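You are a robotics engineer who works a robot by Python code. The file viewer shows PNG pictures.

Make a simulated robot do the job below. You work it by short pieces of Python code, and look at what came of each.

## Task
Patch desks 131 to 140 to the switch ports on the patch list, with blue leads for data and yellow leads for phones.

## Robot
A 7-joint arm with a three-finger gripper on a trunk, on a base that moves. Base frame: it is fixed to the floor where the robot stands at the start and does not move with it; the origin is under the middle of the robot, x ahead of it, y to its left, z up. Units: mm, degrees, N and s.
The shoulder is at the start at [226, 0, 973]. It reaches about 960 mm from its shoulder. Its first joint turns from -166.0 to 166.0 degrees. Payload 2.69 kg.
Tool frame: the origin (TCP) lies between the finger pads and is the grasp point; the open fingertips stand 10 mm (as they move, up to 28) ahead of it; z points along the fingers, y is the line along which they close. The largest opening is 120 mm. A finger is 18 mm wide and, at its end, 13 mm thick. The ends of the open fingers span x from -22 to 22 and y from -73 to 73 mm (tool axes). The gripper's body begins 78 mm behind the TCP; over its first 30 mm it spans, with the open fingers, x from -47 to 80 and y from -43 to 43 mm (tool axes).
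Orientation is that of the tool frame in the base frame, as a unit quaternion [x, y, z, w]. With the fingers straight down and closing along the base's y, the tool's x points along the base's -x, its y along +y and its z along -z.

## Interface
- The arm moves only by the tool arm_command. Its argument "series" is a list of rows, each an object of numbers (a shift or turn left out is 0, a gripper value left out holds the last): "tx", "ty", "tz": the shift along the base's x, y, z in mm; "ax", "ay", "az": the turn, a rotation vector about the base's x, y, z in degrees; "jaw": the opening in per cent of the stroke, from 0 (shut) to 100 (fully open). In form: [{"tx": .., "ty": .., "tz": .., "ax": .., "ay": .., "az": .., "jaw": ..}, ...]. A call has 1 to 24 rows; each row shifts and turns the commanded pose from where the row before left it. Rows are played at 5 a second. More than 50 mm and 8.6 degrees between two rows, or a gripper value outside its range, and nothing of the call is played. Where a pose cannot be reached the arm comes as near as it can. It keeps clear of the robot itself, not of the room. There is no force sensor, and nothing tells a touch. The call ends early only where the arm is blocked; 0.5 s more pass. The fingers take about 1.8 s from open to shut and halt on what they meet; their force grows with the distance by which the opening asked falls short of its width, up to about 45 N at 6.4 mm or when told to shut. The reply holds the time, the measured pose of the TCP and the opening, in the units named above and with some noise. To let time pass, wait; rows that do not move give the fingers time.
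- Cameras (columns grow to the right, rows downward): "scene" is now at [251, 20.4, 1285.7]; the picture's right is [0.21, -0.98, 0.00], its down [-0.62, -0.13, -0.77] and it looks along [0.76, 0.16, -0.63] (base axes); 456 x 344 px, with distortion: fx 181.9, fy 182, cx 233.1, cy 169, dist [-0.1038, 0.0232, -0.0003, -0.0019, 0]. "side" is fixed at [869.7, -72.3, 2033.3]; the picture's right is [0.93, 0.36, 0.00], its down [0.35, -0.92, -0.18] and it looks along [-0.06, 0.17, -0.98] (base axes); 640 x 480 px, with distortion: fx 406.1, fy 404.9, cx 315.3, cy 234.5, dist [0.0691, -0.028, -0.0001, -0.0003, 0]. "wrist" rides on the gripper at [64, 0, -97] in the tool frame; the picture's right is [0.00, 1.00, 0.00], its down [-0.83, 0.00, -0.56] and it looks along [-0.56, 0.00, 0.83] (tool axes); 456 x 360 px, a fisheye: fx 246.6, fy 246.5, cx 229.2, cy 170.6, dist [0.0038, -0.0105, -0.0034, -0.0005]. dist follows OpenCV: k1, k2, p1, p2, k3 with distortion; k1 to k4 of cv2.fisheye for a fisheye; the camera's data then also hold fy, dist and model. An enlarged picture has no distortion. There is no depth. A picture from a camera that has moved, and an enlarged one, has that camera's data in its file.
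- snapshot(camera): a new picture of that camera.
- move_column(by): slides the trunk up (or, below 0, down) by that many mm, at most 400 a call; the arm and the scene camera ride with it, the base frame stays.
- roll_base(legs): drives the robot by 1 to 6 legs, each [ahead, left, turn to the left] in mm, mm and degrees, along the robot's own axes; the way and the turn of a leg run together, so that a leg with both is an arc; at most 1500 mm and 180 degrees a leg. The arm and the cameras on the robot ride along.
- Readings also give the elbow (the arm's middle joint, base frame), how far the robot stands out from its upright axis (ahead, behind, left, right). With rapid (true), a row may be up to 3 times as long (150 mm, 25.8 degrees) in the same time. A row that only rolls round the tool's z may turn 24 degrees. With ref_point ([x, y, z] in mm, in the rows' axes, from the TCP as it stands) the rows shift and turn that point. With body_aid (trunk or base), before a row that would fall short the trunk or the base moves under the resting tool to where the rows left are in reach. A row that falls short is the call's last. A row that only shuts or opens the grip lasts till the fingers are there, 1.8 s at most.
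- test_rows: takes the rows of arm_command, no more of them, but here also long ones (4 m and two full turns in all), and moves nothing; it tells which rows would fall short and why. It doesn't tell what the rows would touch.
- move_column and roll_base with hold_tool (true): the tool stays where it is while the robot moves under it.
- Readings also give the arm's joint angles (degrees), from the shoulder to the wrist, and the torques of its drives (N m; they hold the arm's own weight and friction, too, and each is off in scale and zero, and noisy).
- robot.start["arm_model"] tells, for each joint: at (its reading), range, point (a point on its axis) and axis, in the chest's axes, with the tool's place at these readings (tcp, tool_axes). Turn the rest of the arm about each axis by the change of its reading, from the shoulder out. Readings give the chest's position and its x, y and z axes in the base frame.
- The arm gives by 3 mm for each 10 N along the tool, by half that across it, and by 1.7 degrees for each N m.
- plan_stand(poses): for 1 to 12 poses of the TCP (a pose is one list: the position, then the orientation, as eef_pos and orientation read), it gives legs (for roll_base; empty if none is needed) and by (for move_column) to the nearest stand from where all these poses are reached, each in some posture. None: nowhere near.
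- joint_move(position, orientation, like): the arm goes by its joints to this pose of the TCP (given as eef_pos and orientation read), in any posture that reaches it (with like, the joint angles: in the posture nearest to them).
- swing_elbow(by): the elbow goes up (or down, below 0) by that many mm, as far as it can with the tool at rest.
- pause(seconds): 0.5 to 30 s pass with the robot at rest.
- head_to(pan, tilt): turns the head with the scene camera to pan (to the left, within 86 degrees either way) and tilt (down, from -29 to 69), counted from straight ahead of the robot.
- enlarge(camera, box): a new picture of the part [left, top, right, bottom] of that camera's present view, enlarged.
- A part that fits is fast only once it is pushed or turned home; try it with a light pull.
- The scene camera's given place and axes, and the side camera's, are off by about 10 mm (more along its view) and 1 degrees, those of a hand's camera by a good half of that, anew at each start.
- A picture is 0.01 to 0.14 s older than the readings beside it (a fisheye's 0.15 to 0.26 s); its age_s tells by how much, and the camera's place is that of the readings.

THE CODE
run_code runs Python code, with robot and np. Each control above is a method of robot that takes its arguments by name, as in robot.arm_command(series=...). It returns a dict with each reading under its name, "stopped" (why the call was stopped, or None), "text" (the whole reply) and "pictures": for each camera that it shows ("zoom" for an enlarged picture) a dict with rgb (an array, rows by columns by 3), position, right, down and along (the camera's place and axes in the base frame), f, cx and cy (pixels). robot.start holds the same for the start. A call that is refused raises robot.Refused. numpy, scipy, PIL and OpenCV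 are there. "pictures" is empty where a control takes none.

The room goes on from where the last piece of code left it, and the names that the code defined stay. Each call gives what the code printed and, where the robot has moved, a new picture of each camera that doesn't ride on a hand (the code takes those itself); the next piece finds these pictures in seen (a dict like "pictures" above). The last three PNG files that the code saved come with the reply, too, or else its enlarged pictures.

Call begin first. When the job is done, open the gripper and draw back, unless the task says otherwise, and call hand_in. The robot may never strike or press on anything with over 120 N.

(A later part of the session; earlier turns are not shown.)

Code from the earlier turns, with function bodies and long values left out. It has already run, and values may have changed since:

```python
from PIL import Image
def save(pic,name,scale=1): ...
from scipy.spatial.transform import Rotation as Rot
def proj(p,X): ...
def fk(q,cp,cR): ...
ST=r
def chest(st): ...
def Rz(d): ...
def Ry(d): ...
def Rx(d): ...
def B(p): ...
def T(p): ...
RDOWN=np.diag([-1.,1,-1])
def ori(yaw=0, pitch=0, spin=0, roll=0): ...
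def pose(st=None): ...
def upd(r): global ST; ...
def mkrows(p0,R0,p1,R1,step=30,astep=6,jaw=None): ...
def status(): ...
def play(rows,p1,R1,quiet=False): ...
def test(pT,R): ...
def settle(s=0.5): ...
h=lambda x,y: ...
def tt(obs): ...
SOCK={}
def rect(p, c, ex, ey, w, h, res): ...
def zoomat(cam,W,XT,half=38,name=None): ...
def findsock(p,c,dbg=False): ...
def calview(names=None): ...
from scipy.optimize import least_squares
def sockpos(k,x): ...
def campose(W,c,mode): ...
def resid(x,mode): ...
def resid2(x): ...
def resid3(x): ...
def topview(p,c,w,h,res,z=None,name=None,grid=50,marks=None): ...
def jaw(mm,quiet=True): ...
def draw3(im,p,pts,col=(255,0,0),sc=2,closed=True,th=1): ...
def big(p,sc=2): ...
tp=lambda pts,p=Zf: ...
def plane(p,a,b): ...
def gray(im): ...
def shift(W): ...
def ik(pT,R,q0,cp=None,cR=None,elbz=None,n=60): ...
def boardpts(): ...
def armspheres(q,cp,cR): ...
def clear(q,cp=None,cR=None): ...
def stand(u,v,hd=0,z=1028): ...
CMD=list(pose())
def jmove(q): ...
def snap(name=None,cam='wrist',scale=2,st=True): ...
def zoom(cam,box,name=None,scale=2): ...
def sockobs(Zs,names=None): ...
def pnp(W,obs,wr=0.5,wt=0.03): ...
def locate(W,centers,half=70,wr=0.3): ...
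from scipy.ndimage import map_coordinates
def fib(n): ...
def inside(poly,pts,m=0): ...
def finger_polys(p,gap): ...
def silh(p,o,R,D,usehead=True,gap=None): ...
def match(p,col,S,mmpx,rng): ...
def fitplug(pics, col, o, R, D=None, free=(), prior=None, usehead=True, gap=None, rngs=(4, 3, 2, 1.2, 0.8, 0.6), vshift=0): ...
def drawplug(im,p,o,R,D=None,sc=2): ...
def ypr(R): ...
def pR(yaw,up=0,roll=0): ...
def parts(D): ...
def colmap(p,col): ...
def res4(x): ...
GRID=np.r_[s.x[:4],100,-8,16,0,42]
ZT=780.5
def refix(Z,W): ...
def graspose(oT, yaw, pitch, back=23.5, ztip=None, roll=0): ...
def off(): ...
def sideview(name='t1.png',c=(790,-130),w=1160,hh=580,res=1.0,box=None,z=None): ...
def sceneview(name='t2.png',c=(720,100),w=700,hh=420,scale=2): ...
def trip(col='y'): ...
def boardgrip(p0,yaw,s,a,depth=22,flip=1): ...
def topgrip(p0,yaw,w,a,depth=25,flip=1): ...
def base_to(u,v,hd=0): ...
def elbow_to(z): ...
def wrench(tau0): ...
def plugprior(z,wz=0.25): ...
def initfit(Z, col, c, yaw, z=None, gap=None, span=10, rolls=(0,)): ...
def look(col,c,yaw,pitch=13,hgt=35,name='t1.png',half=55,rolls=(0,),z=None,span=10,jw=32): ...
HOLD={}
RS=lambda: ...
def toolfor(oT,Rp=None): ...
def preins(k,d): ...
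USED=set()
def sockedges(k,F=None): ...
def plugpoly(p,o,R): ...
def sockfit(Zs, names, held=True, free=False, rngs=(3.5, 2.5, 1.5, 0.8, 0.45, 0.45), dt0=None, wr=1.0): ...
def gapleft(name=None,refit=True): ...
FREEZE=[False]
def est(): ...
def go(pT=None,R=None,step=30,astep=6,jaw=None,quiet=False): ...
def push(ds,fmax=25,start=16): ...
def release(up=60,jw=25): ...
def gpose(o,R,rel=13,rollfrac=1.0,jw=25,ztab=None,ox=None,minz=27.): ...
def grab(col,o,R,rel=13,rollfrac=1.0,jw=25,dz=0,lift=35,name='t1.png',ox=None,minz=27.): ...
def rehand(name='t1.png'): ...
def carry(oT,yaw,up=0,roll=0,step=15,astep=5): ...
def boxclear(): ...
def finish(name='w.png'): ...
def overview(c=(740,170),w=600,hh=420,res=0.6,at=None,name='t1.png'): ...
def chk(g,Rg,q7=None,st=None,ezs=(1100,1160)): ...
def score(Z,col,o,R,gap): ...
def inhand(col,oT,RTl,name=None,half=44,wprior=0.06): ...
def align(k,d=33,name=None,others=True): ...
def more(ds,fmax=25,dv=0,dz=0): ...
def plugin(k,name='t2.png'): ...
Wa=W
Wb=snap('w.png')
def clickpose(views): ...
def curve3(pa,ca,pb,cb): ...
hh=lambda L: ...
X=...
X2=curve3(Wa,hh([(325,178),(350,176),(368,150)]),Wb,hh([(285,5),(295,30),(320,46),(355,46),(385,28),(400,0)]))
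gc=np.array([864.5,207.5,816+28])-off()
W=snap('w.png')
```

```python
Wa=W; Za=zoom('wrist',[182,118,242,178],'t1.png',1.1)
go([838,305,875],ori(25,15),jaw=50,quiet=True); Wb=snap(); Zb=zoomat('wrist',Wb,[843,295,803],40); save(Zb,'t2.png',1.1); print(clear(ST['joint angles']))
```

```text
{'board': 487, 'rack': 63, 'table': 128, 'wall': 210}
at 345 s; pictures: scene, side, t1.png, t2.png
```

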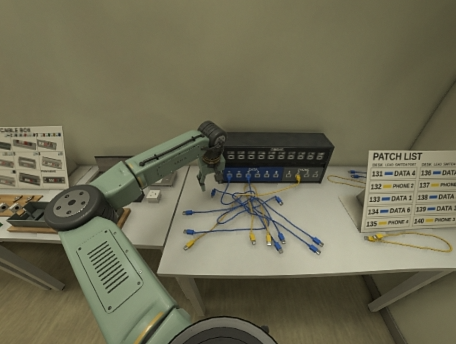

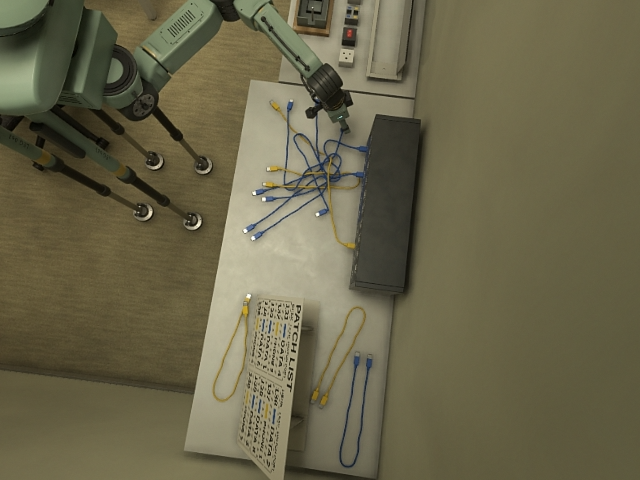

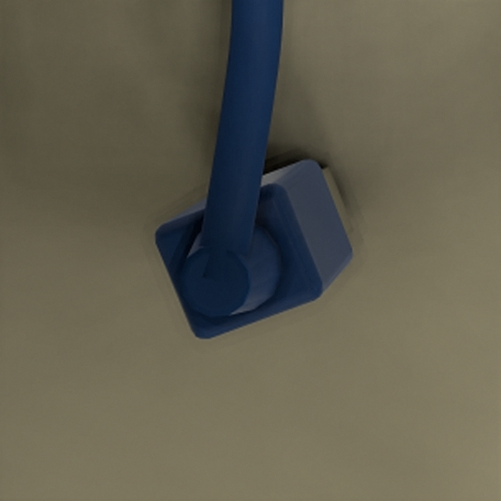

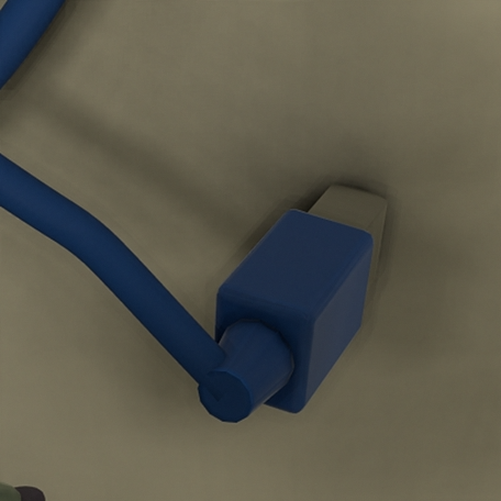

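```python
def solvepose(obs,o0,R0):
    def f(x):
        R=Rot.from_rotvec(x[3:],degrees=True).as_matrix()@R0; return np.concatenate([proj(p,o0+x[:3]+R@np.array(m,float))[0]-np.array(uv)/s for p,s,m,uv in obs])
    r=least_squares(f,np.zeros(6)); return o0+r.x[:3],Rot.from_rotvec(r.x[3:],degrees=True).as_matrix()@R0,np.abs(r.fun).max()
# plug frame guess: heading +v, nose down: y=-u, z=+v
a,b=6.7,5.7
obs=[(Za,1.1,(-33.8,0,0),(214,287)),(Zb,1.1,(-33.8,0,0),(224,396)),(Za,1.1,(-23.2,-a,-b),(157,233)),(Za,1.1,(-23.2,a,-b),(277,185)),(Za,1.1,(-23.2,a,b),(321,294)),(Za,1.1,(-23.2,-a,b),(199,338)),
 (Zb,1.1,(-23.2,a,-b),(218,291)),(Zb,1.1,(-23.2,a,b),(315,318)),(Zb,1.1,(-23.2,-a,b),(298,410)),(Zb,1.1,(-.4,a,-b),(291,211)),(Zb,1.1,(-.4,a,b),(372,236))]
o,R,e=solvepose(obs,B([843,290,793]),pR(100,-88)); print(T(o),T(R.T),e)
# tool: z along the plug's axis, y along the plug's y
Rg=np.c_[-R[:,2],R[:,1],R[:,0]]; print(np.linalg.det(Rg),T(Rg.T))
g=T(o-Rg@np.array([-0.,0.5,28+2])); print(g); chk(g,Rg)
```

```text
[844.12 303.85 792.85] [[-0.07  0.33 -0.94]
 [-0.96 -0.29 -0.03]
 [-0.28  0.9   0.34]] 9.555863188609408
0.9999999999999999 [[ 0.28 -0.9  -0.34]
 [-0.96 -0.29 -0.03]
 [-0.07  0.33 -0.94]]
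[846.67 293.95 821.06]
None 1100 [ -40  102  103   82  -91  -95 -148] err 0.0 margin 20 {'board': 424, 'rack': 22, 'table': 70, 'wall': 166}
None 1160 [ -35  113  118   82 -105  -83 -146] err 0.0 margin 11 {'board': 424, 'rack': 22, 'table': 70, 'wall': 166}
at 345 s; pictures: none, as the robot has not moved
```

```python
Rg=ori(107,-15); c=o-R[:,0]*13; g=T(c-Rg@np.array([-6.5,0.5,23])); print(g); chk(g,Rg,ezs=(1100,))
g=g-off(); go(g+[0,0,40],Rg,jaw=26/1.2,quiet=True); W=snap(); Z=zoom('wrist',[160,70,300,210],'t1.png',1.1)
go(g,step=8,quiet=True); print(jaw(0))
HOLD.update(col='b',o=(o-B(g+off()))@Rg,R=Rg.T@R)
gf,Rf=toolfor([838,322,793],pR(105,-22)); C=np.array([[x,y,28.] for x in(-22,22) for y in(-20,20)]+[[80,0,-80],[80,0,-110]]); print(gf,(B(gf)+C@Rf.T)[:,2])
go(g+[0,0,8],step=4,quiet=True); W=snap(); Z=zoom('wrist',[160,70,300,210],'t2.png',1.1)
```

```text
[845.59 299.33 828.96]
None 1100 [ -57  101   99   87 -113  -71 -133] err 0.0 margin 23 {'board': 494, 'rack': 43, 'table': 80, 'wall': 190}
14.8
[846.15 293.51 813.36] [801.51 802.35 777.47 778.32 836.65 861.78]
at 353 s; pictures: scene, side, t1.png, t2.png
```

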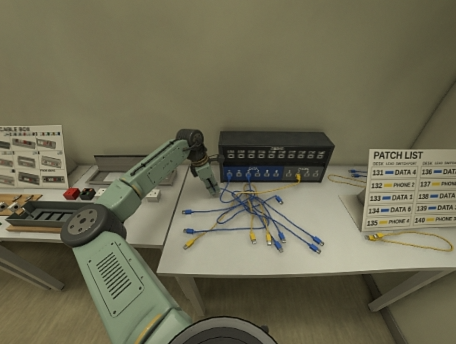

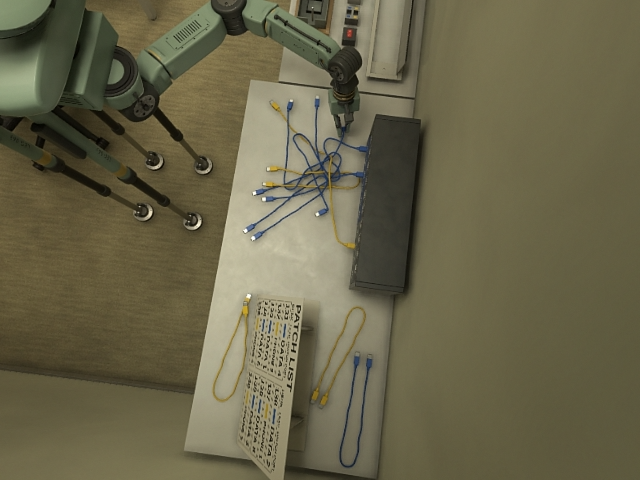

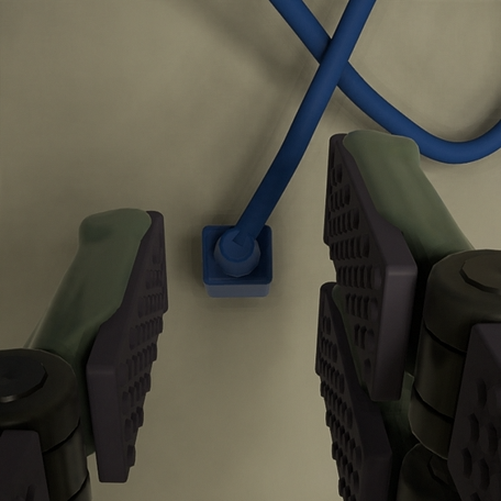

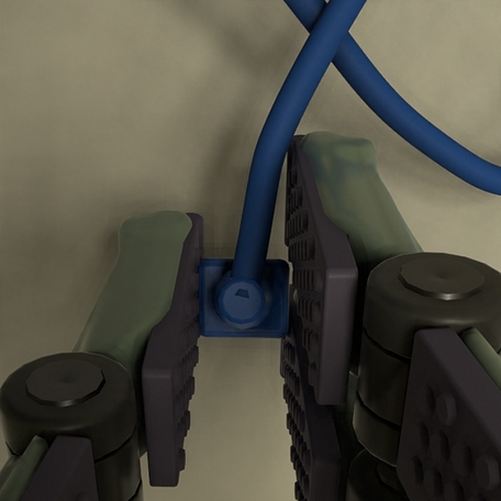

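```python
gm,Rm=toolfor([838,315,808],pR(95,-46)); gf,Rf=toolfor([835,325,799],pR(88,-24)); chk(gf,Rf,ezs=(1100,))
go(gm-off(),Rm,step=6,astep=4,quiet=True); go(gf-off(),Rf,step=6,astep=4); jaw(26); go(gf+[0,-8,40],step=10,quiet=True)
go([830,290,865],ori(85,10),jaw=40,quiet=True); W=snap(); Z=zoom('wrist',[140,40,320,220]); topview(Z,[835,310],120,110,0.22,name='t1.png',grid=20);
```

```text
None 1100 [ -38  103  105   88  -83 -100 -137] err 0.0 margin 15 {'board': 380, 'rack': 43, 'table': 63, 'wall': 191}
t 356 T [834.59 295.32 819.8 ] err [-0.76 -1.7   0.15] [-0.05 -0.06 -0.26] gap 14.8 q [ -38  101  103   88  -81 -101 -137] elb [ 573.  409. 1092.]
at 360 s; pictures: scene, side, t1.png
```

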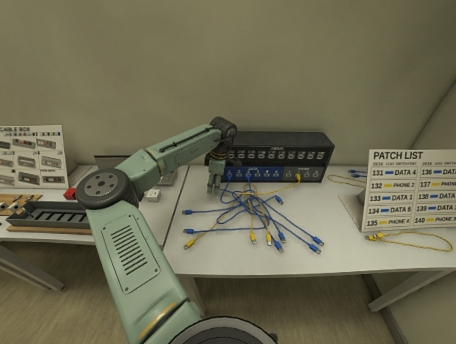

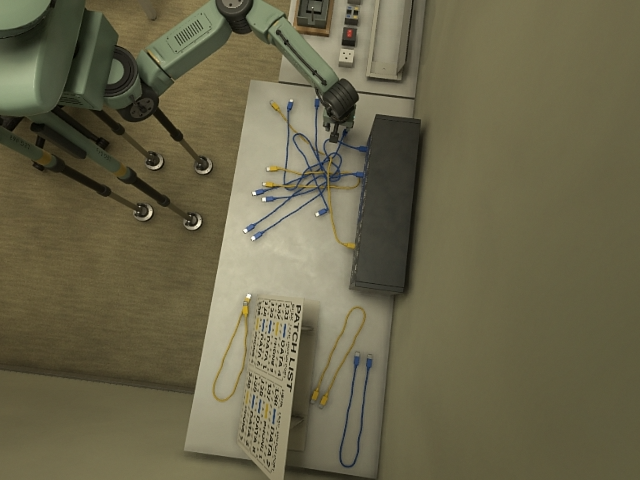

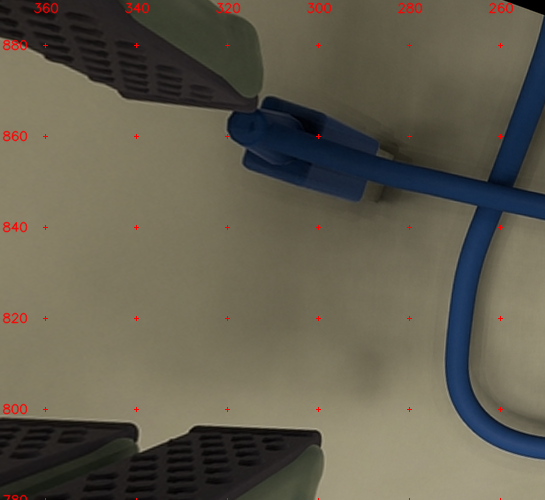

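```python
go([838,335,875],ori(85,-10),jaw=60,quiet=True); Wa=snap(); Za=zoomat('wrist',Wa,[850,296,803],36); save(Za,'t1.png',1.1)
go([845,305,870],ori(10,18),quiet=True); Wb=snap(); Zb=zoomat('wrist',Wb,[850,296,803],36); save(Zb,'t2.png',1.1); print(clear(ST['joint angles']))
```

```text
{'board': 498, 'rack': 63, 'table': 120, 'wall': 210}
at 365 s; pictures: scene, side, t1.png, t2.png
```

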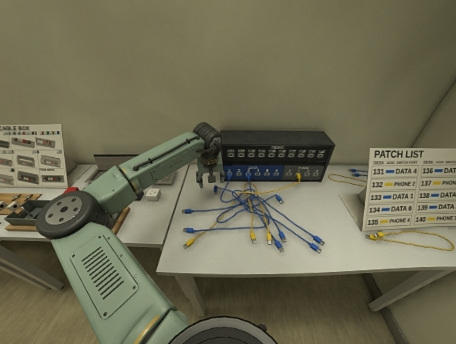

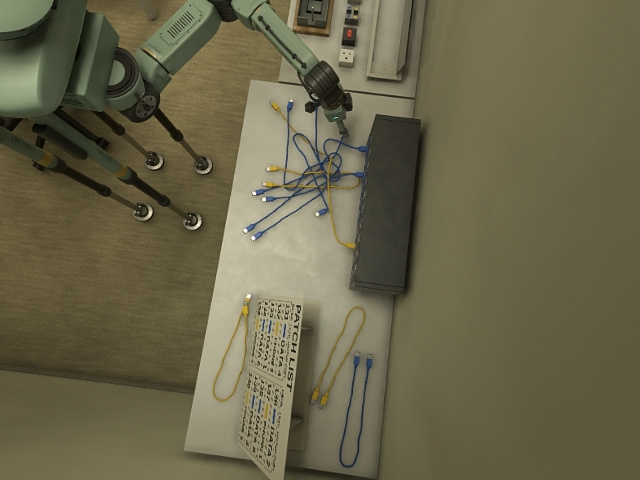

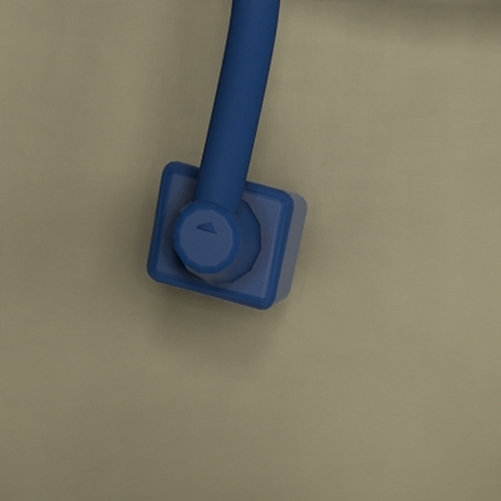

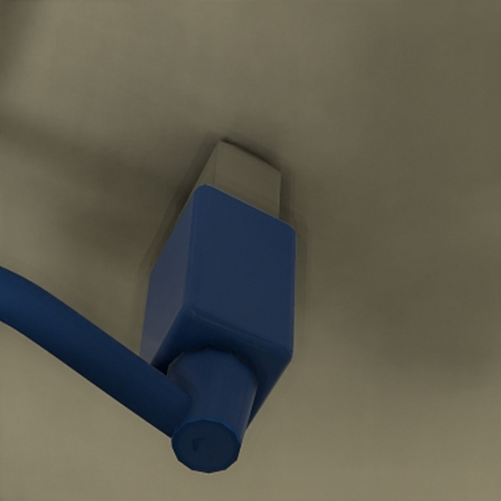

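```python
obs=[(Za,1.1,(-33.8,0,0),(204,237)),(Zb,1.1,(-33.8,0,0),(205,446)),(Za,1.1,(-23.2,-a,-b),(168,163)),(Za,1.1,(-23.2,a,-b),(294,195)),(Za,1.1,(-23.2,a,b),(270,308)),(Za,1.1,(-23.2,-a,b),(148,275)),
 (Zb,1.1,(-23.2,a,-b),(187,310)),(Zb,1.1,(-23.2,a,b),(291,354)),(Zb,1.1,(-.4,a,-b),(203,186)),(Zb,1.1,(-.4,a,b),(294,228))]
o,R,e=solvepose(obs,B([850,296,793]),pR(75,-88)); print(T(o),T(R.T),e)
o,R,_,q,sh=fitplug([Za,Zb],'b',o,R,vshift=0.15,rngs=(1.5,1,0.7,0.5)); o=o+sh[1]/2; print(T(o),T(R.T),q,sh)
for rel in (45,50):
    Rg=R@Ry(-rel)@RDOWN; ot=np.array([-17.,0.6,35.]) ; g=T(o-Rg@ot); HOLD.update(o=ot,R=Rg.T@R)
    C=np.array([[x,y,28.] for x in(-22,22) for y in(-20,20)]+[[-47,0,-80],[-47,0,-125]])
    print(rel,g,T(Rg.T)[2],(B(g)+C@Rg.T)[:,2],boxclear(),'body centre in tool',ot+HOLD['R']@[-11.8,0,0]); chk(g,Rg,-120,ezs=(1100,))
```

```text
[853.32 292.13 795.34] [[ 0.01  0.01 -1.  ]
 [-0.95  0.33 -0.01]
 [ 0.32  0.95  0.02]] 6.579040187291838
[854.   292.02 791.73] [[-0.01  0.   -1.  ]
 [-0.95  0.32  0.01]
 [ 0.32  0.95 -0.  ]] (179, 0.036) [[0.   0.   0.  ]
 [1.29 1.26 1.36]]
45 [859.01 303.82 828.48] [-0.23 -0.67 -0.71] [792.92 793.34 824.08 824.49 851.68 883.45] (np.float64(-61.5), np.float64(-1.4)) body centre in tool [-8.66  0.6  26.66]
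None 1100 [ -36  106  140   48 -179  -91  -59] err 0.0 margin -15 {'board': 561, 'rack': 53, 'table': 59, 'wall': 115}
50 [857.98 300.73 829.45] [-0.21 -0.61 -0.77] [793.66 794.07 821.99 822.4  860.4  894.82] (np.float64(-70.3), np.float64(-2.1)) body centre in tool [-9.42  0.6  25.96]
None 1100 [ -41  106  127   54 -164  -87  -67] err 0.0 margin 0 {'board': 547, 'rack': 47, 'table': 65, 'wall': 121}
at 365 s; pictures: none, as the robot has not moved
```

```python
rel=42; Rg=R@Ry(-rel)@RDOWN; ot=np.array([-17.7,0.6,35.]) ; g=T(o-Rg@ot); HOLD.update(o=ot,R=Rg.T@R); print(boxclear())
for st in ((45,220),(100,260),(120,330)): chk(g,Rg,-80,st,ezs=(1000,1050))
g2,R2=preins('D2',35)
for st in ((45,220),(100,260),(120,330)): chk(g2,R2,-40,st,ezs=(1050,))
print('camera corner',T(B(g2)+R2@[80,0,-78]),T(B(g2)+R2@[85,0,-110]))
```

```text
(np.float64(-56.5), np.float64(-1.5))
(45, 220) 1000 [ -43   83   85   43 -128 -103  -77] err 0.0 margin 12 {'board': 569, 'rack': 56, 'table': 56, 'wall': 112}
(45, 220) 1050 [ -41   94  112   43 -154  -96  -68] err 0.0 margin 10 {'board': 569, 'rack': 56, 'table': 56, 'wall': 112}
(100, 260) 1000 [ -55   84   90   70 -132  -92  -87] err 0.0 margin 23 {'board': 569, 'rack': 56, 'table': 56, 'wall': 112}
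(100, 260) 1050 [ -54   93  103   70 -146  -86  -80] err 0.0 margin 18 {'board': 569, 'rack': 56, 'table': 56, 'wall': 112}
(120, 330) 1000 [ -55   84   91   82 -132  -83  -95] err 0.0 margin 32 {'board': 569, 'rack': 56, 'table': 56, 'wall': 112}
(120, 330) 1050 [ -54   93  101   82 -144  -77  -88] err 0.0 margin 20 {'board': 569, 'rack': 56, 'table': 56, 'wall': 112}
(45, 220) 1050 [-55  92  95 118 -50 -69 -73] err 0.0 margin 29 {'board': 397, 'rack': 77, 'table': 66, 'wall': 227}
(100, 260) 1050 [-53  92  95 128 -47 -76 -82] err 0.0 margin 19 {'board': 397, 'rack': 77, 'table': 66, 'wall': 227}
(120, 330) 1050 [-42  92  95 128 -47 -83 -91] err 0.1 margin 19 {'board': 397, 'rack': 77, 'table': 66, 'wall': 227}
camera corner [745.37 190.64 845.7 ] [720.24 190.47 866.14]
at 365 s; pictures: none, as the robot has not moved
```

```python
go([840,330,900],ori(50,0),jaw=26/1.2,quiet=True); elbow_to(1050)
ax=T(Rg[:,2]); print(test(g-ax*35,Rg)); go(g-off()-ax*35,Rg,step=15); print(clear(ST['joint angles']))
W=snap(); Z=zoomat('wrist',W,T(o)+[0,0,14],42)
o,R,_,q,_=fitplug([Z],'b',o,R,gap=26,prior=lambda a,b,o=o:(a-o)*0.1); print(T(o),T(R.T),q)
Image.fromarray(drawplug(big(Z,1.1),Z,o,R,sc=1.1)).save('t1.png')
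```

```text
every row is in reach
t 370 T [867.32 329.76 852.2 ] err [-0.07 -1.75  0.87] [-0.34  0.1   0.23] gap 26.6 q [ -39   81   67   35 -113 -113  -77] elb [569. 421. 989.]
{'board': 588, 'rack': 75, 'table': 79, 'wall': 105}
[853.71 289.78 791.25] [[-0.01  0.01 -1.  ]
 [-0.95  0.33  0.01]
 [ 0.33  0.95  0.  ]] (99, 0.037)
at 371 s; pictures: scene, side, t1.png
```

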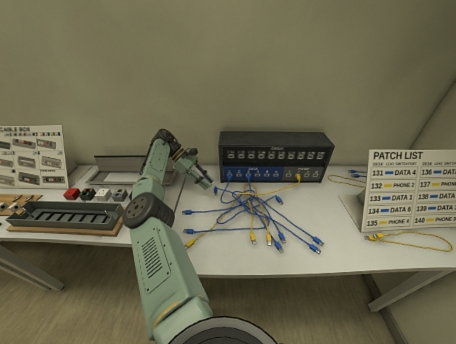

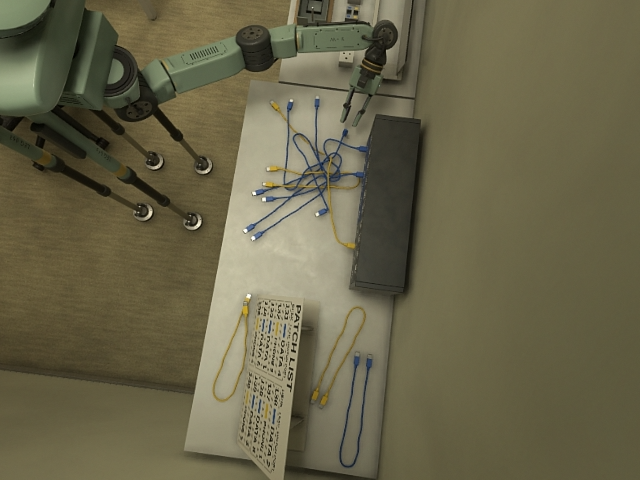

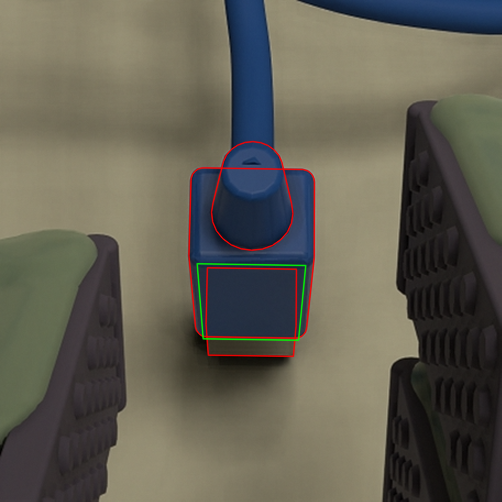

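```python
o2=o+[0,0,1.2]; Rg=R@Ry(-rel)@RDOWN; g=T(o2-Rg@ot)-off(); FREEZE[0]=True
go(g,Rg,step=7,quiet=True); print(jaw(0)); go(g+[0,0,20],step=7,quiet=True); FREEZE[0]=False
HOLD.update(col='b',o=ot,R=Rg.T@R); rehand('t1.png')
carry([850,300,830],70,-45); print(clear(ST['joint angles'])); carry([860,270,850],35,-20); print(clear(ST['joint angles'])); status()
carry([880,205,850],0,-5); print(clear(ST['joint angles'])); status(); rehand('t2.png'); print(boxclear()); W=snap('w.png')
```

```text
15.0
inhand [-18.75   0.43  36.72] score [np.float64(0.66), np.float64(0.66), np.float64(0.66), np.float64(0.66), np.float64(0.59)] (66, 0.061) gap 15.0
rel [-1.81 42.1  -1.71]
{'board': 450, 'rack': 32, 'table': 122, 'wall': 174}
{'board': 406, 'rack': 69, 'table': 125, 'wall': 219}
t 380 T [834.36 251.42 877.7 ] err [-0.7  -1.42  1.57] [-0.12 -0.14  0.01] gap 15.0 q [-50  95  85 105 -74 -94 -90] elb [ 531.  472. 1068.]
{'board': 407, 'rack': 87, 'table': 102, 'wall': 237}
t 381 T [842.27 202.83 868.2 ] err [-0.9  -2.45  1.4 ] [-0.16 -0.31 -0.04] gap 14.2 q [-57  92  89 119 -58 -75 -68] elb [ 501.  500. 1054.]
inhand [-17.49   0.73  34.89] score [np.float64(0.61), np.float64(0.6), np.float64(0.5), np.float64(0.48), np.float64(0.2)] (60, 0.061) gap 14.2
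rel [-1.42 42.26 -0.32]
(np.float64(-56.4), np.float64(-1.4))
at 383 s; pictures: scene, side, t1.png, t2.png, w.png
```

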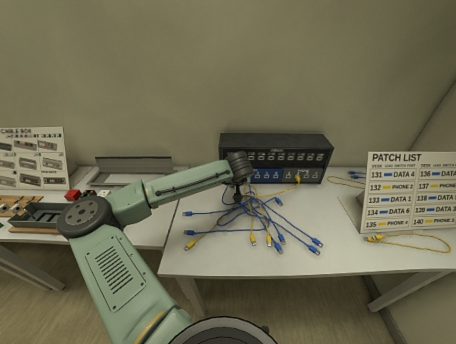

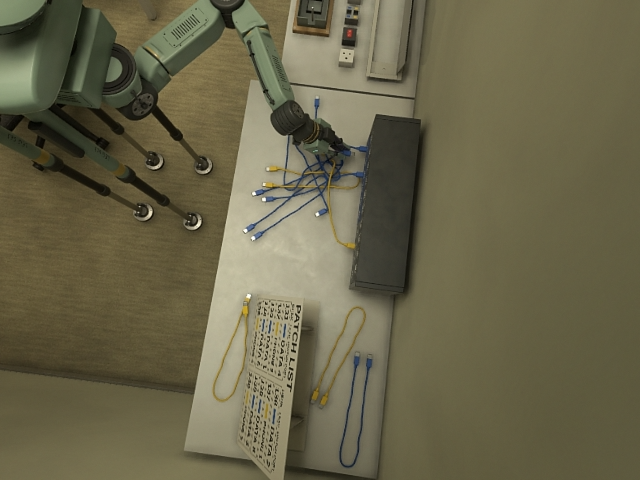

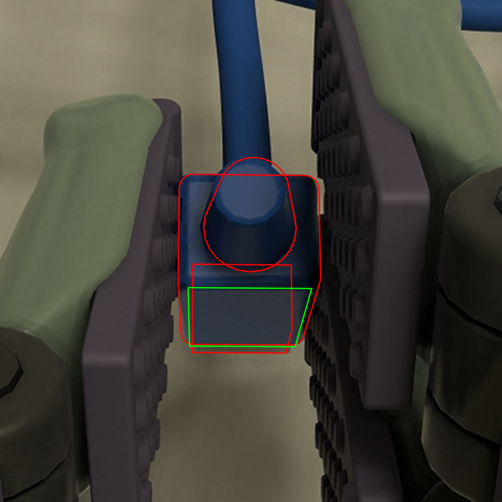

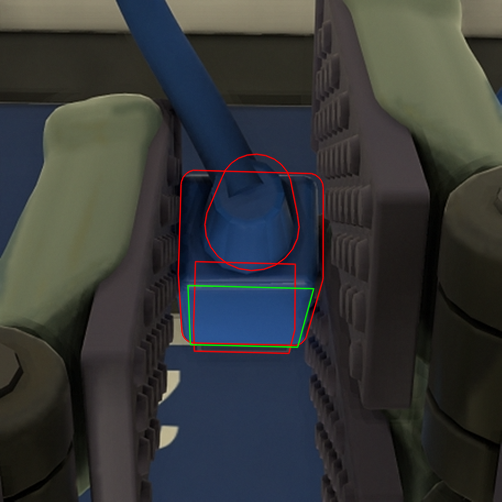

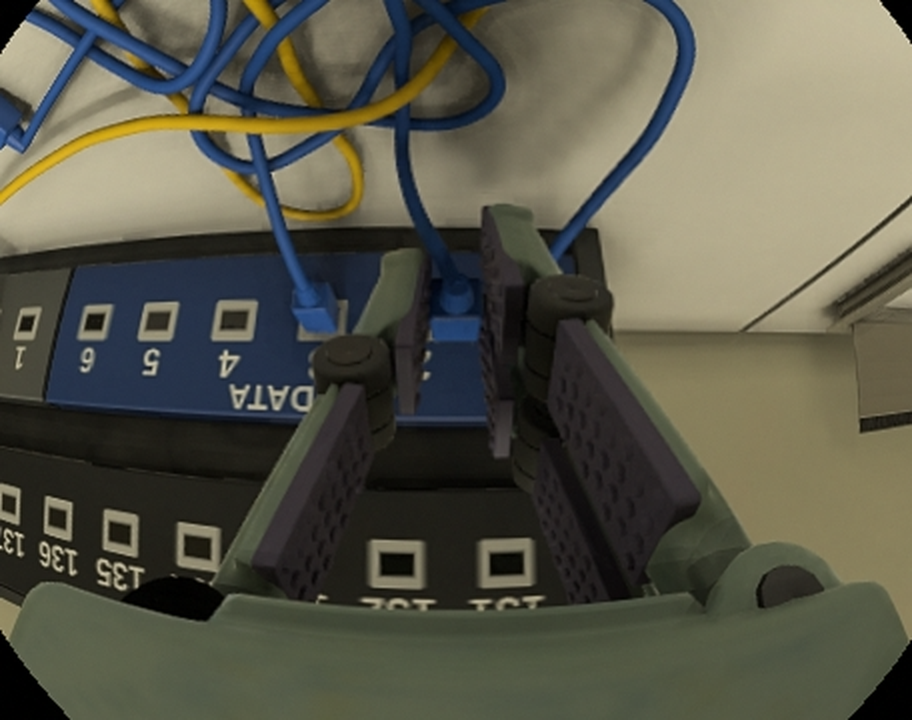

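```python
def align2(k,groups,d=25):
    g,Rg=preins(k,d); go(g-off(),Rg,step=8,quiet=True); W=snap(); Zs=[]; names=[]
    for gr in groups:
        uv=proj(W,B([SOCK[n] for n in gr])); lo=uv.min(0)-24; hi=uv.max(0)+24
        Zs.append(zoom('wrist',[max(lo[0],0),max(lo[1],0),min(hi[0],455),min(hi[1],359)])); names+=gr
    res=sockfit(Zs,names); x=res[0]; print('cam corr',T(x[:3]),T(x[3:6]),res[1:])
    dR=Rot.from_rotvec(x[3:6],degrees=True).as_matrix(); c=np.array(W['position'])
    po=c+x[:3]+dR@(W['tcp']+W['tR']@HOLD['o']-c); pR_=dR@W['tR']@HOLD['R']
    print('plug vs socket',T(po)-SOCK[k],'ypr',ypr(pR_)-[GRID[3],0,0])
    Rc=RS()@pR_.T; HOLD['home']=(T(B(SOCK[k])+Rc@(CMD[0]-po)),Rc@CMD[1]); HOLD['k']=k
HOLD['o']=np.array([-17.9,0.6,35.4])
align2('D2',[['D4','D5'],['131','132']])
F=push([-11,-8,-4],fmax=12); W=snap(); Z=zoom('wrist',[185,115,275,205],'t1.png',1.1)
```

```text
cam corr [-1.31  0.8  -0.27] [ 0.19 -0.01 -0.05] ({'D4': 72, 'D5': 72, '131': 10, '132': 13}, 0.04)
plug vs socket [-27.2    0.49  -0.32] ypr [ 0.09 -0.22  0.18]
F -11:[ 2  0 -1] -8:[ 4  1 -1] -4:[ 8 -1 -1] gap 14.9
at 391 s; pictures: scene, side, t1.png
```

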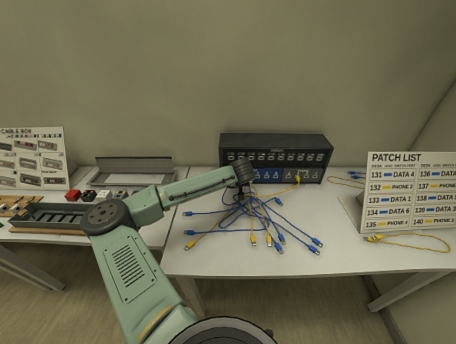

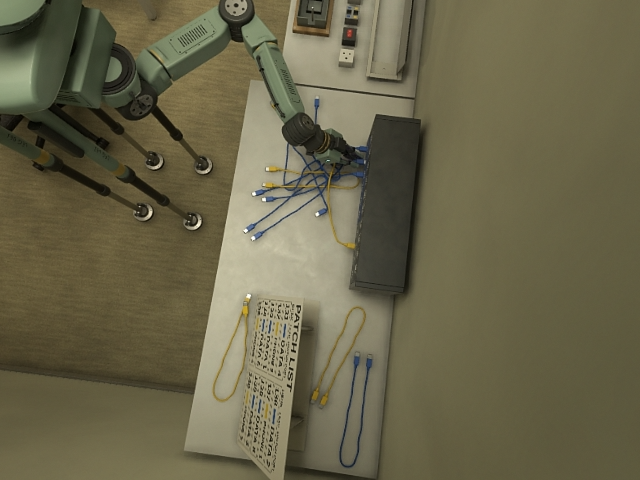

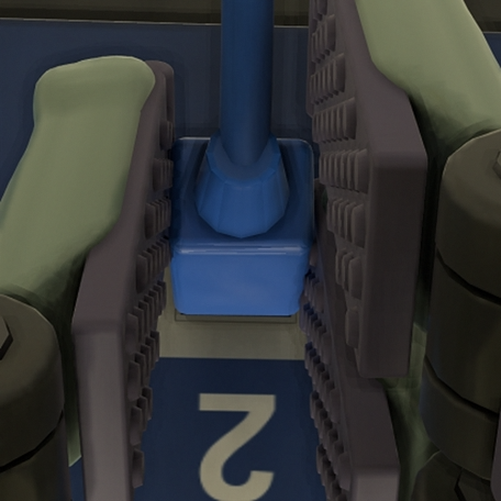

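```python
more([-2,0,1.5,3,4.5,6],fmax=17); W=snap(); Z=zoom('wrist',[185,115,275,205],'t1.png',1.1)
more([1,-1,-2.5],fmax=17); W=snap(); Z=zoom('wrist',[185,115,275,205],'t2.png',1.1)
```

```text
F -2:[ 8  0 -1] 0:[ 8  0 -3] 1.5:[11  0 -4] 3:[15  0 -3] 4.5:[19 -1 -3] gap 14.9
F 1:[11  1 -3] -1:[ 6  1 -3] -2.5:[ 3  0 -3] gap 14.9
at 400 s; pictures: scene, side, t1.png, t2.png
```

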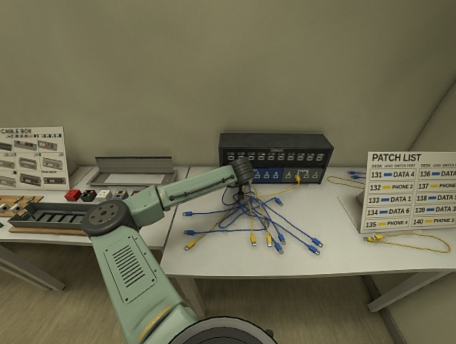

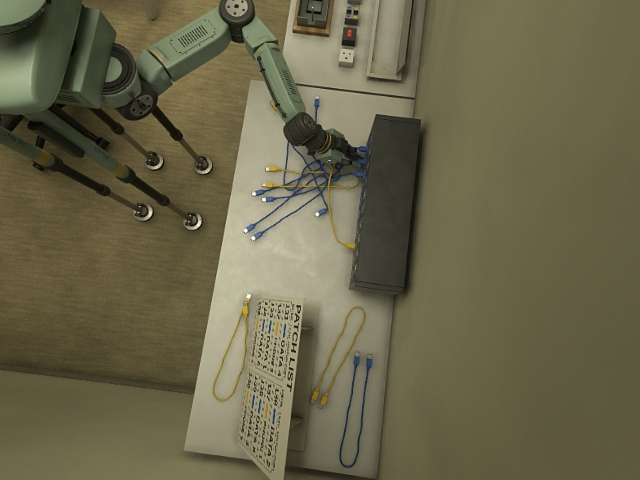

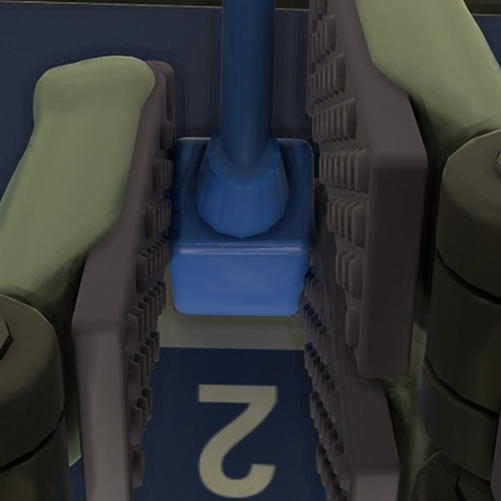

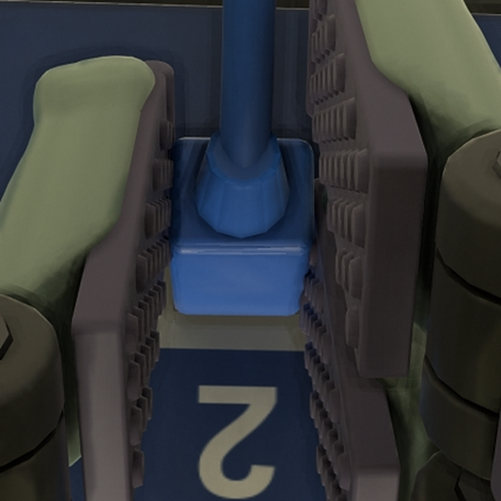

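```python
more([-4,-5.5,-3.5]); jaw(24); USED.add('D2'); p=T(CMD[0]); go(p+[-12,0,20],step=8,quiet=True); go(p+[-35,0,70],step=15,quiet=True); FREEZE[0]=False
go([860,190,925],ori(0,0),jaw=100,quiet=True); elbow_to(1130); W=snap(); Z=zoom('wrist',[150,110,310,210]); topview(Z,[900,190],150,70,0.18,z=SOCK['D2'][2]+6.1,name='t1.png',grid=20);
```

```text
F -4:[-2  2 -3] -5.5:[-5  1 -1] -3.5:[-3  2 -3] gap 14.9
at 410 s; pictures: scene, side, t1.png
```

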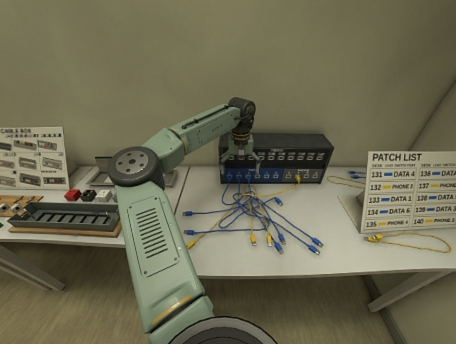

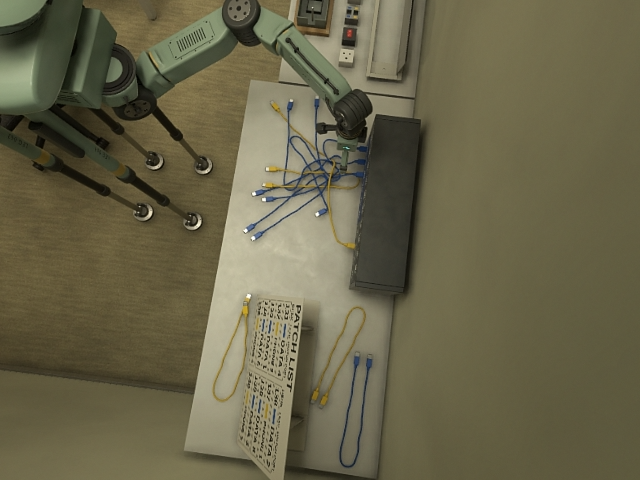

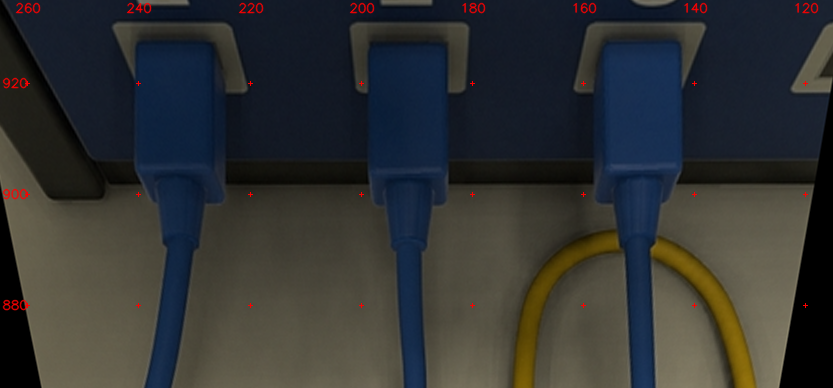

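```python
W=overview(c=(720,130),w=560,hh=400,res=0.5,at=[715,110,990])
```

```text
at 413 s; pictures: scene, side, t1.png
```

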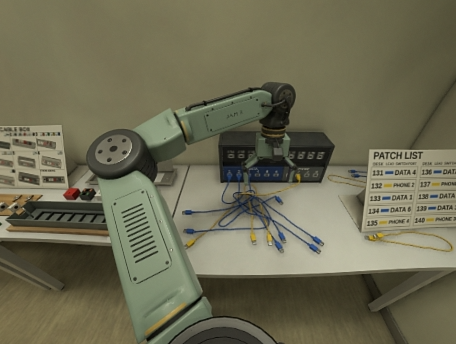

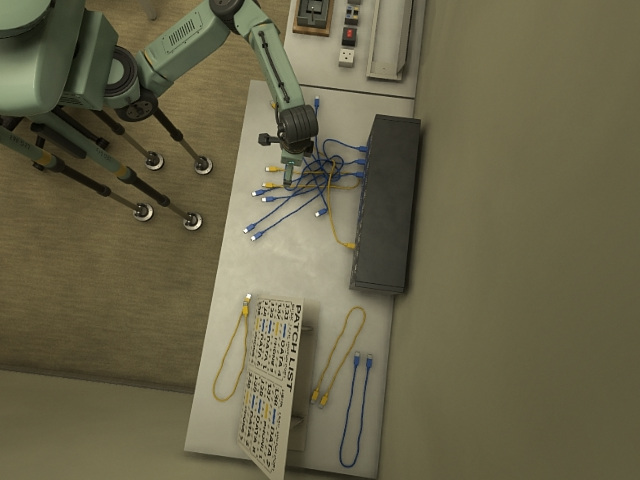

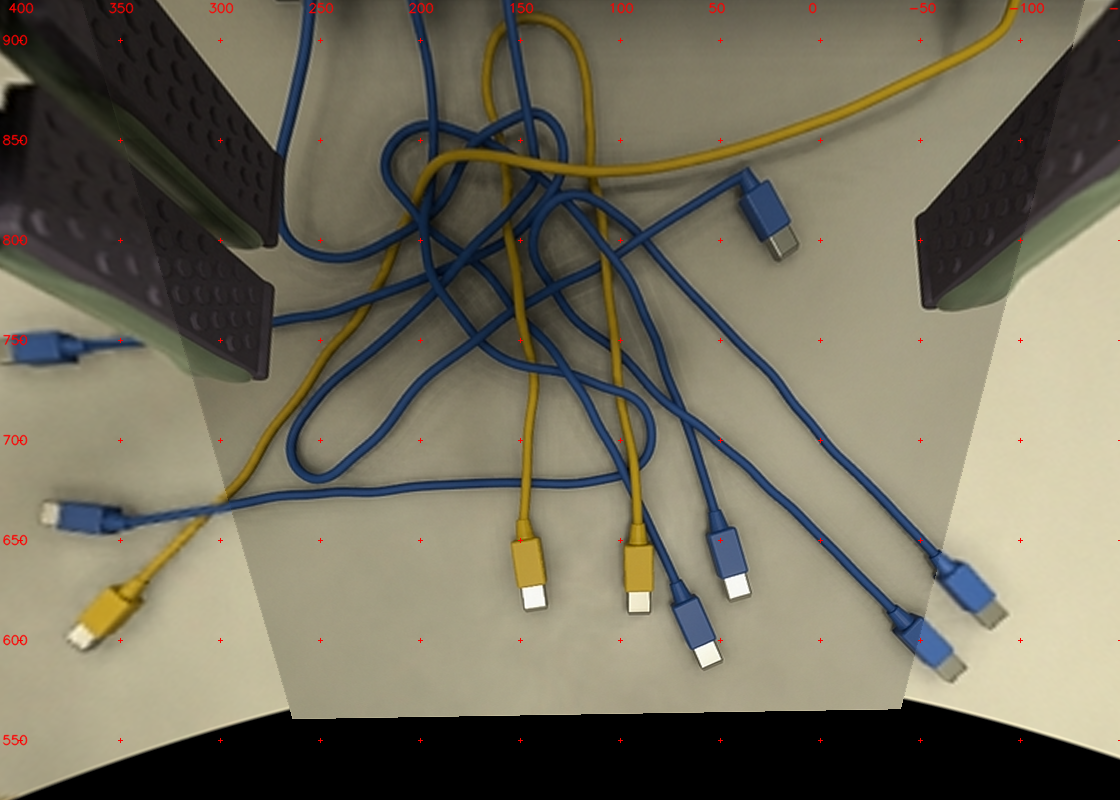

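```python
go([790,30,920],ori(-100,0),jaw=27,quiet=True)
o,R=look('b',(815,27),-152,pitch=-5,hgt=50,rolls=(0,30,-30),half=62); print(clear(ST['joint angles']))
```

```text
t 419 T [822.9   29.16 862.8 ] err [-0.57 -2.34  2.19] [-0.05  0.09 -0.09] gap 31.9 q [-23  96  85  86 -90 -95  89] elb [ 617.  325. 1064.]
plug [805.73  20.06 784.44] [-145.34  -13.77    0.21] (119, 0.047)
{'board': 227, 'rack': 22, 'table': 116, 'wall': 172}
at 419 s; pictures: scene, side, t1.png
```

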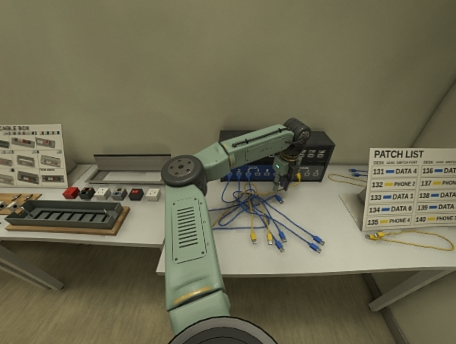

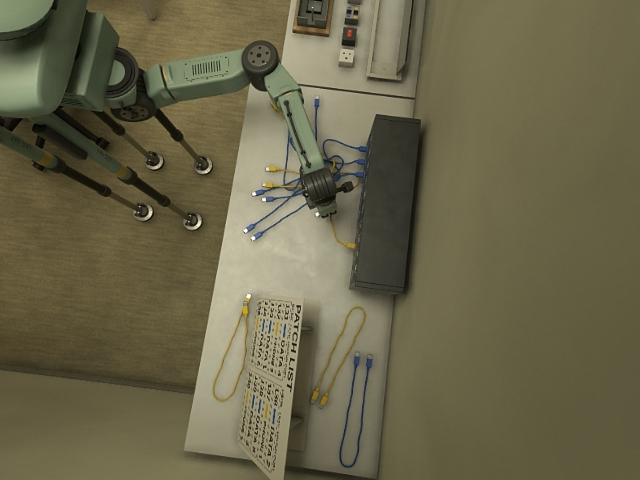

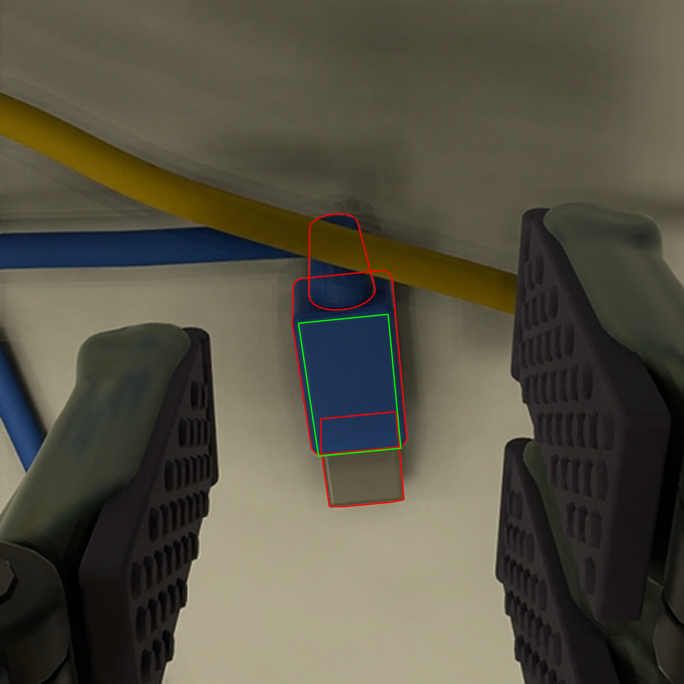

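```python
grab('b',o,R,rel=5,rollfrac=0,ox=-7,minz=20,lift=8,name=None)
settle(); t0=np.array(ST['joint torques'])
carry([775,-10,800],-130,-5,step=8); carry([750,-70,800],-115,-3,step=8); Z=sceneview('t1.png',(760,90),560,330,1.7)
```

```text
low -2.5 grip [-7.   0.6 24.7]
down force [ 1.2 -0.5 -3.1] gap 14.9
inhand [-10.34   0.8   24.47] score [np.float64(0.62), np.float64(0.62), np.float64(0.62), np.float64(0.45), np.float64(0.43)] (112, 0.075) gap 14.9
rel [ 0.41  4.9  -0.51]
at 428 s; pictures: scene, side, t1.png
```

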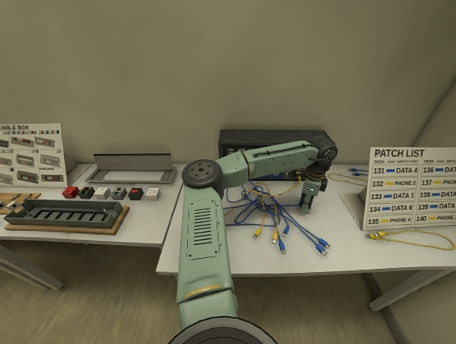

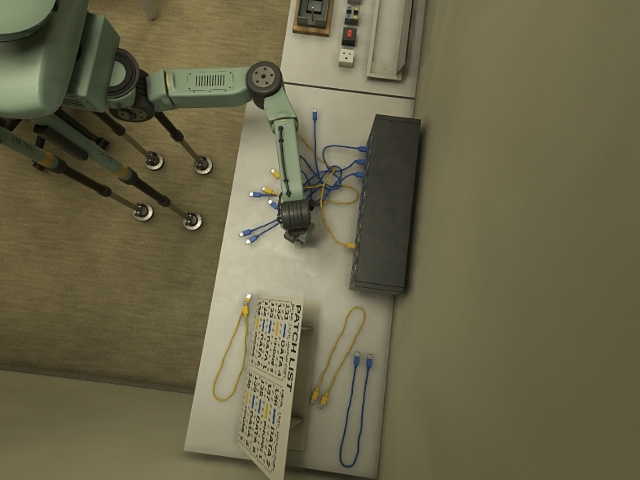

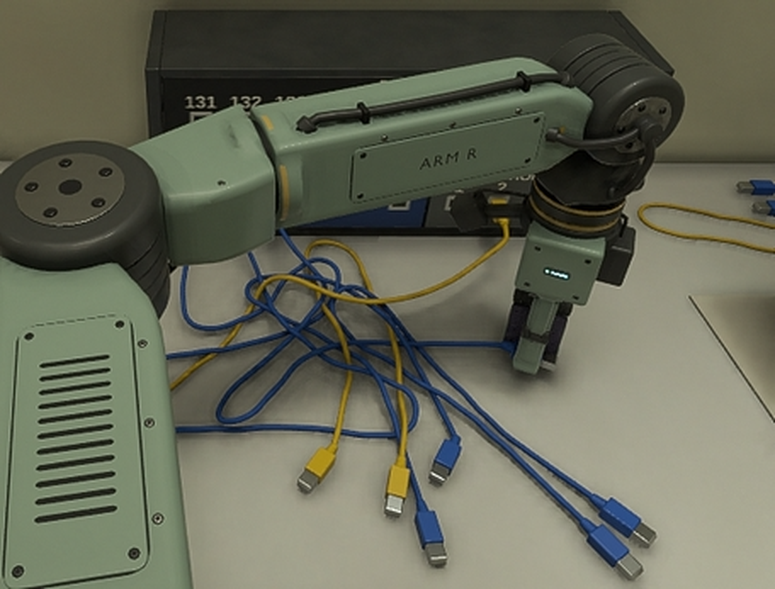

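```python
def putdown(uv,yaw,up=-2,jw=26,dz=0.8):
    g,Rg=toolfor([uv[0],uv[1],ZT+6.2+dz],pR(yaw,up)); C=np.array([[x,y,28.] for x in(-22,22) for y in(-20,20)]); low=(B(g)+C@Rg.T)[:,2].min()
    g[2]+=max(0,ZT+1-low); g=g-off(); go(g+[0,0,10],Rg,step=10,quiet=True); FREEZE[0]=True; go(g,step=4,quiet=True); jaw(jw); go(g+[0,0,40],step=10,quiet=True); FREEZE[0]=False
putdown((745,-85),-115); go([740,0,950],ori(-40,0),quiet=True); W=overview(c=(720,110),w=580,hh=400,res=0.55,at=[715,80,990])
```

```text
at 437 s; pictures: scene, side, t1.png
```

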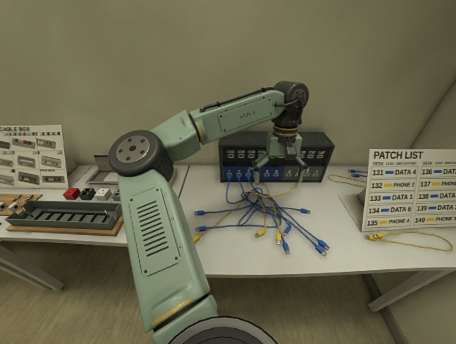

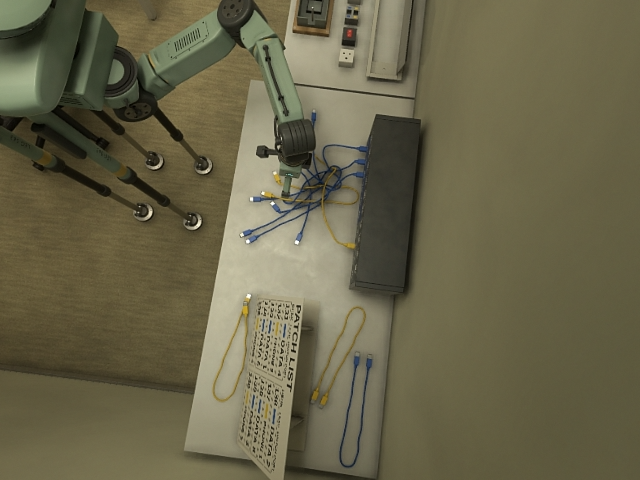

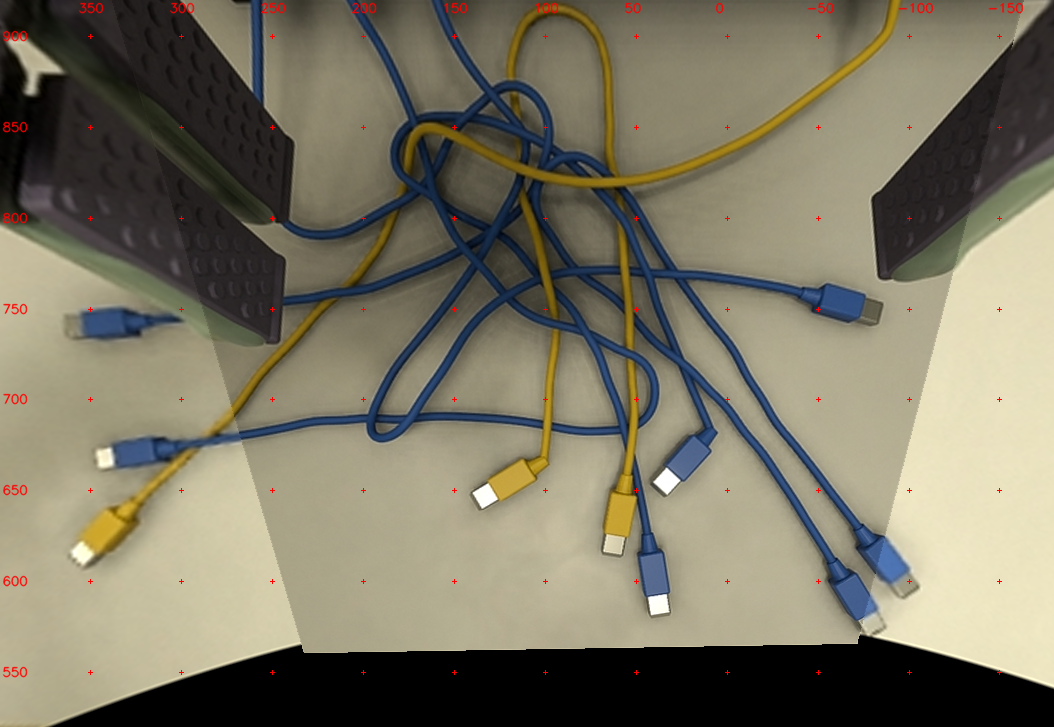

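```python
def findcable(Z,col,c,yaw,z,w=9,L=16):
    cm=colmap(Z,col); best=(-9,)
    s=np.linspace(-L,L,17)
    for y in np.arange(yaw-20,yaw+21,2.):
        d=Rz(y)@[1,0,0]; n=Rz(y)@[0,1,0]
        for e in np.arange(-w,w+.1,0.4):
            f=lambda k:map_coordinates(cm,proj(Z,B(np.r_[c[:2],z]+n*(e+k)+s[:,None]*d))[:,::-1].T,order=1).mean()
            sc=f(0)+f(1.3)+f(-1.3)-f(3.6)-f(-3.6)
            if sc>best[0]: best=(sc,np.r_[c[:2],z]+n*e,y)
    return best[1],best[2]
def pinch(col,c,yaw,z=None,jw=12,name=None):
    z=ZT+3 if z is None else z
    go(np.r_[c[:2],z+28+40],ori(yaw,0),jaw=40/1.2,quiet=True); W=snap(); Z=zoomat('wrist',W,np.r_[c[:2],z],55)
    p,y=findcable(Z,col,c,yaw,z); print('cable',p,y)
    if name: 
        im=big(Z,1.1); draw3(im,Z,B(p+np.array([[-15],[15]])*(Rz(y)@[1,0,0])),sc=1.1); Image.fromarray(im).save(name)
    g=np.r_[p[:2],max(ZT+0.2,z-6)+28]-off(); go(g+[0,0,20],ori(y,0),jaw=jw/1.2,quiet=True); jaw(jw); FREEZE[0]=True; go(g,step=6,quiet=True); print('gap',jaw(0)); FREEZE[0]=False
    return g,y
go([660,-40,930],ori(-90,0),quiet=True)
g,y=pinch('b',(648,-57),-142,name='t1.png')
go(g+[0,0,4],step=4,quiet=True); go([672,-105,g[2]+3],ori(y+18,0),step=6,quiet=True); jaw(18); go([672,-105,860],step=12,quiet=True)
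o,R=look('b',(590,-68),-150,rolls=(0,30,-30),span=14,name='t2.png')
```

```text
cable [650.   -59.75 783.5 ] -144.0
gap 3.5
t 453 T [604.5  -60.74 849.3 ] err [-0.94 -1.66  1.27] [-0.27 -0.07 -0.06] gap 31.7 q [-22  83  78 113 -99 -96  57] elb [620. 317. 994.]
plug [579.39 -81.98 785.25] [-162.7    -0.89    0.36] (143, 0.05)
at 453 s; pictures: scene, side, t1.png, t2.png
```

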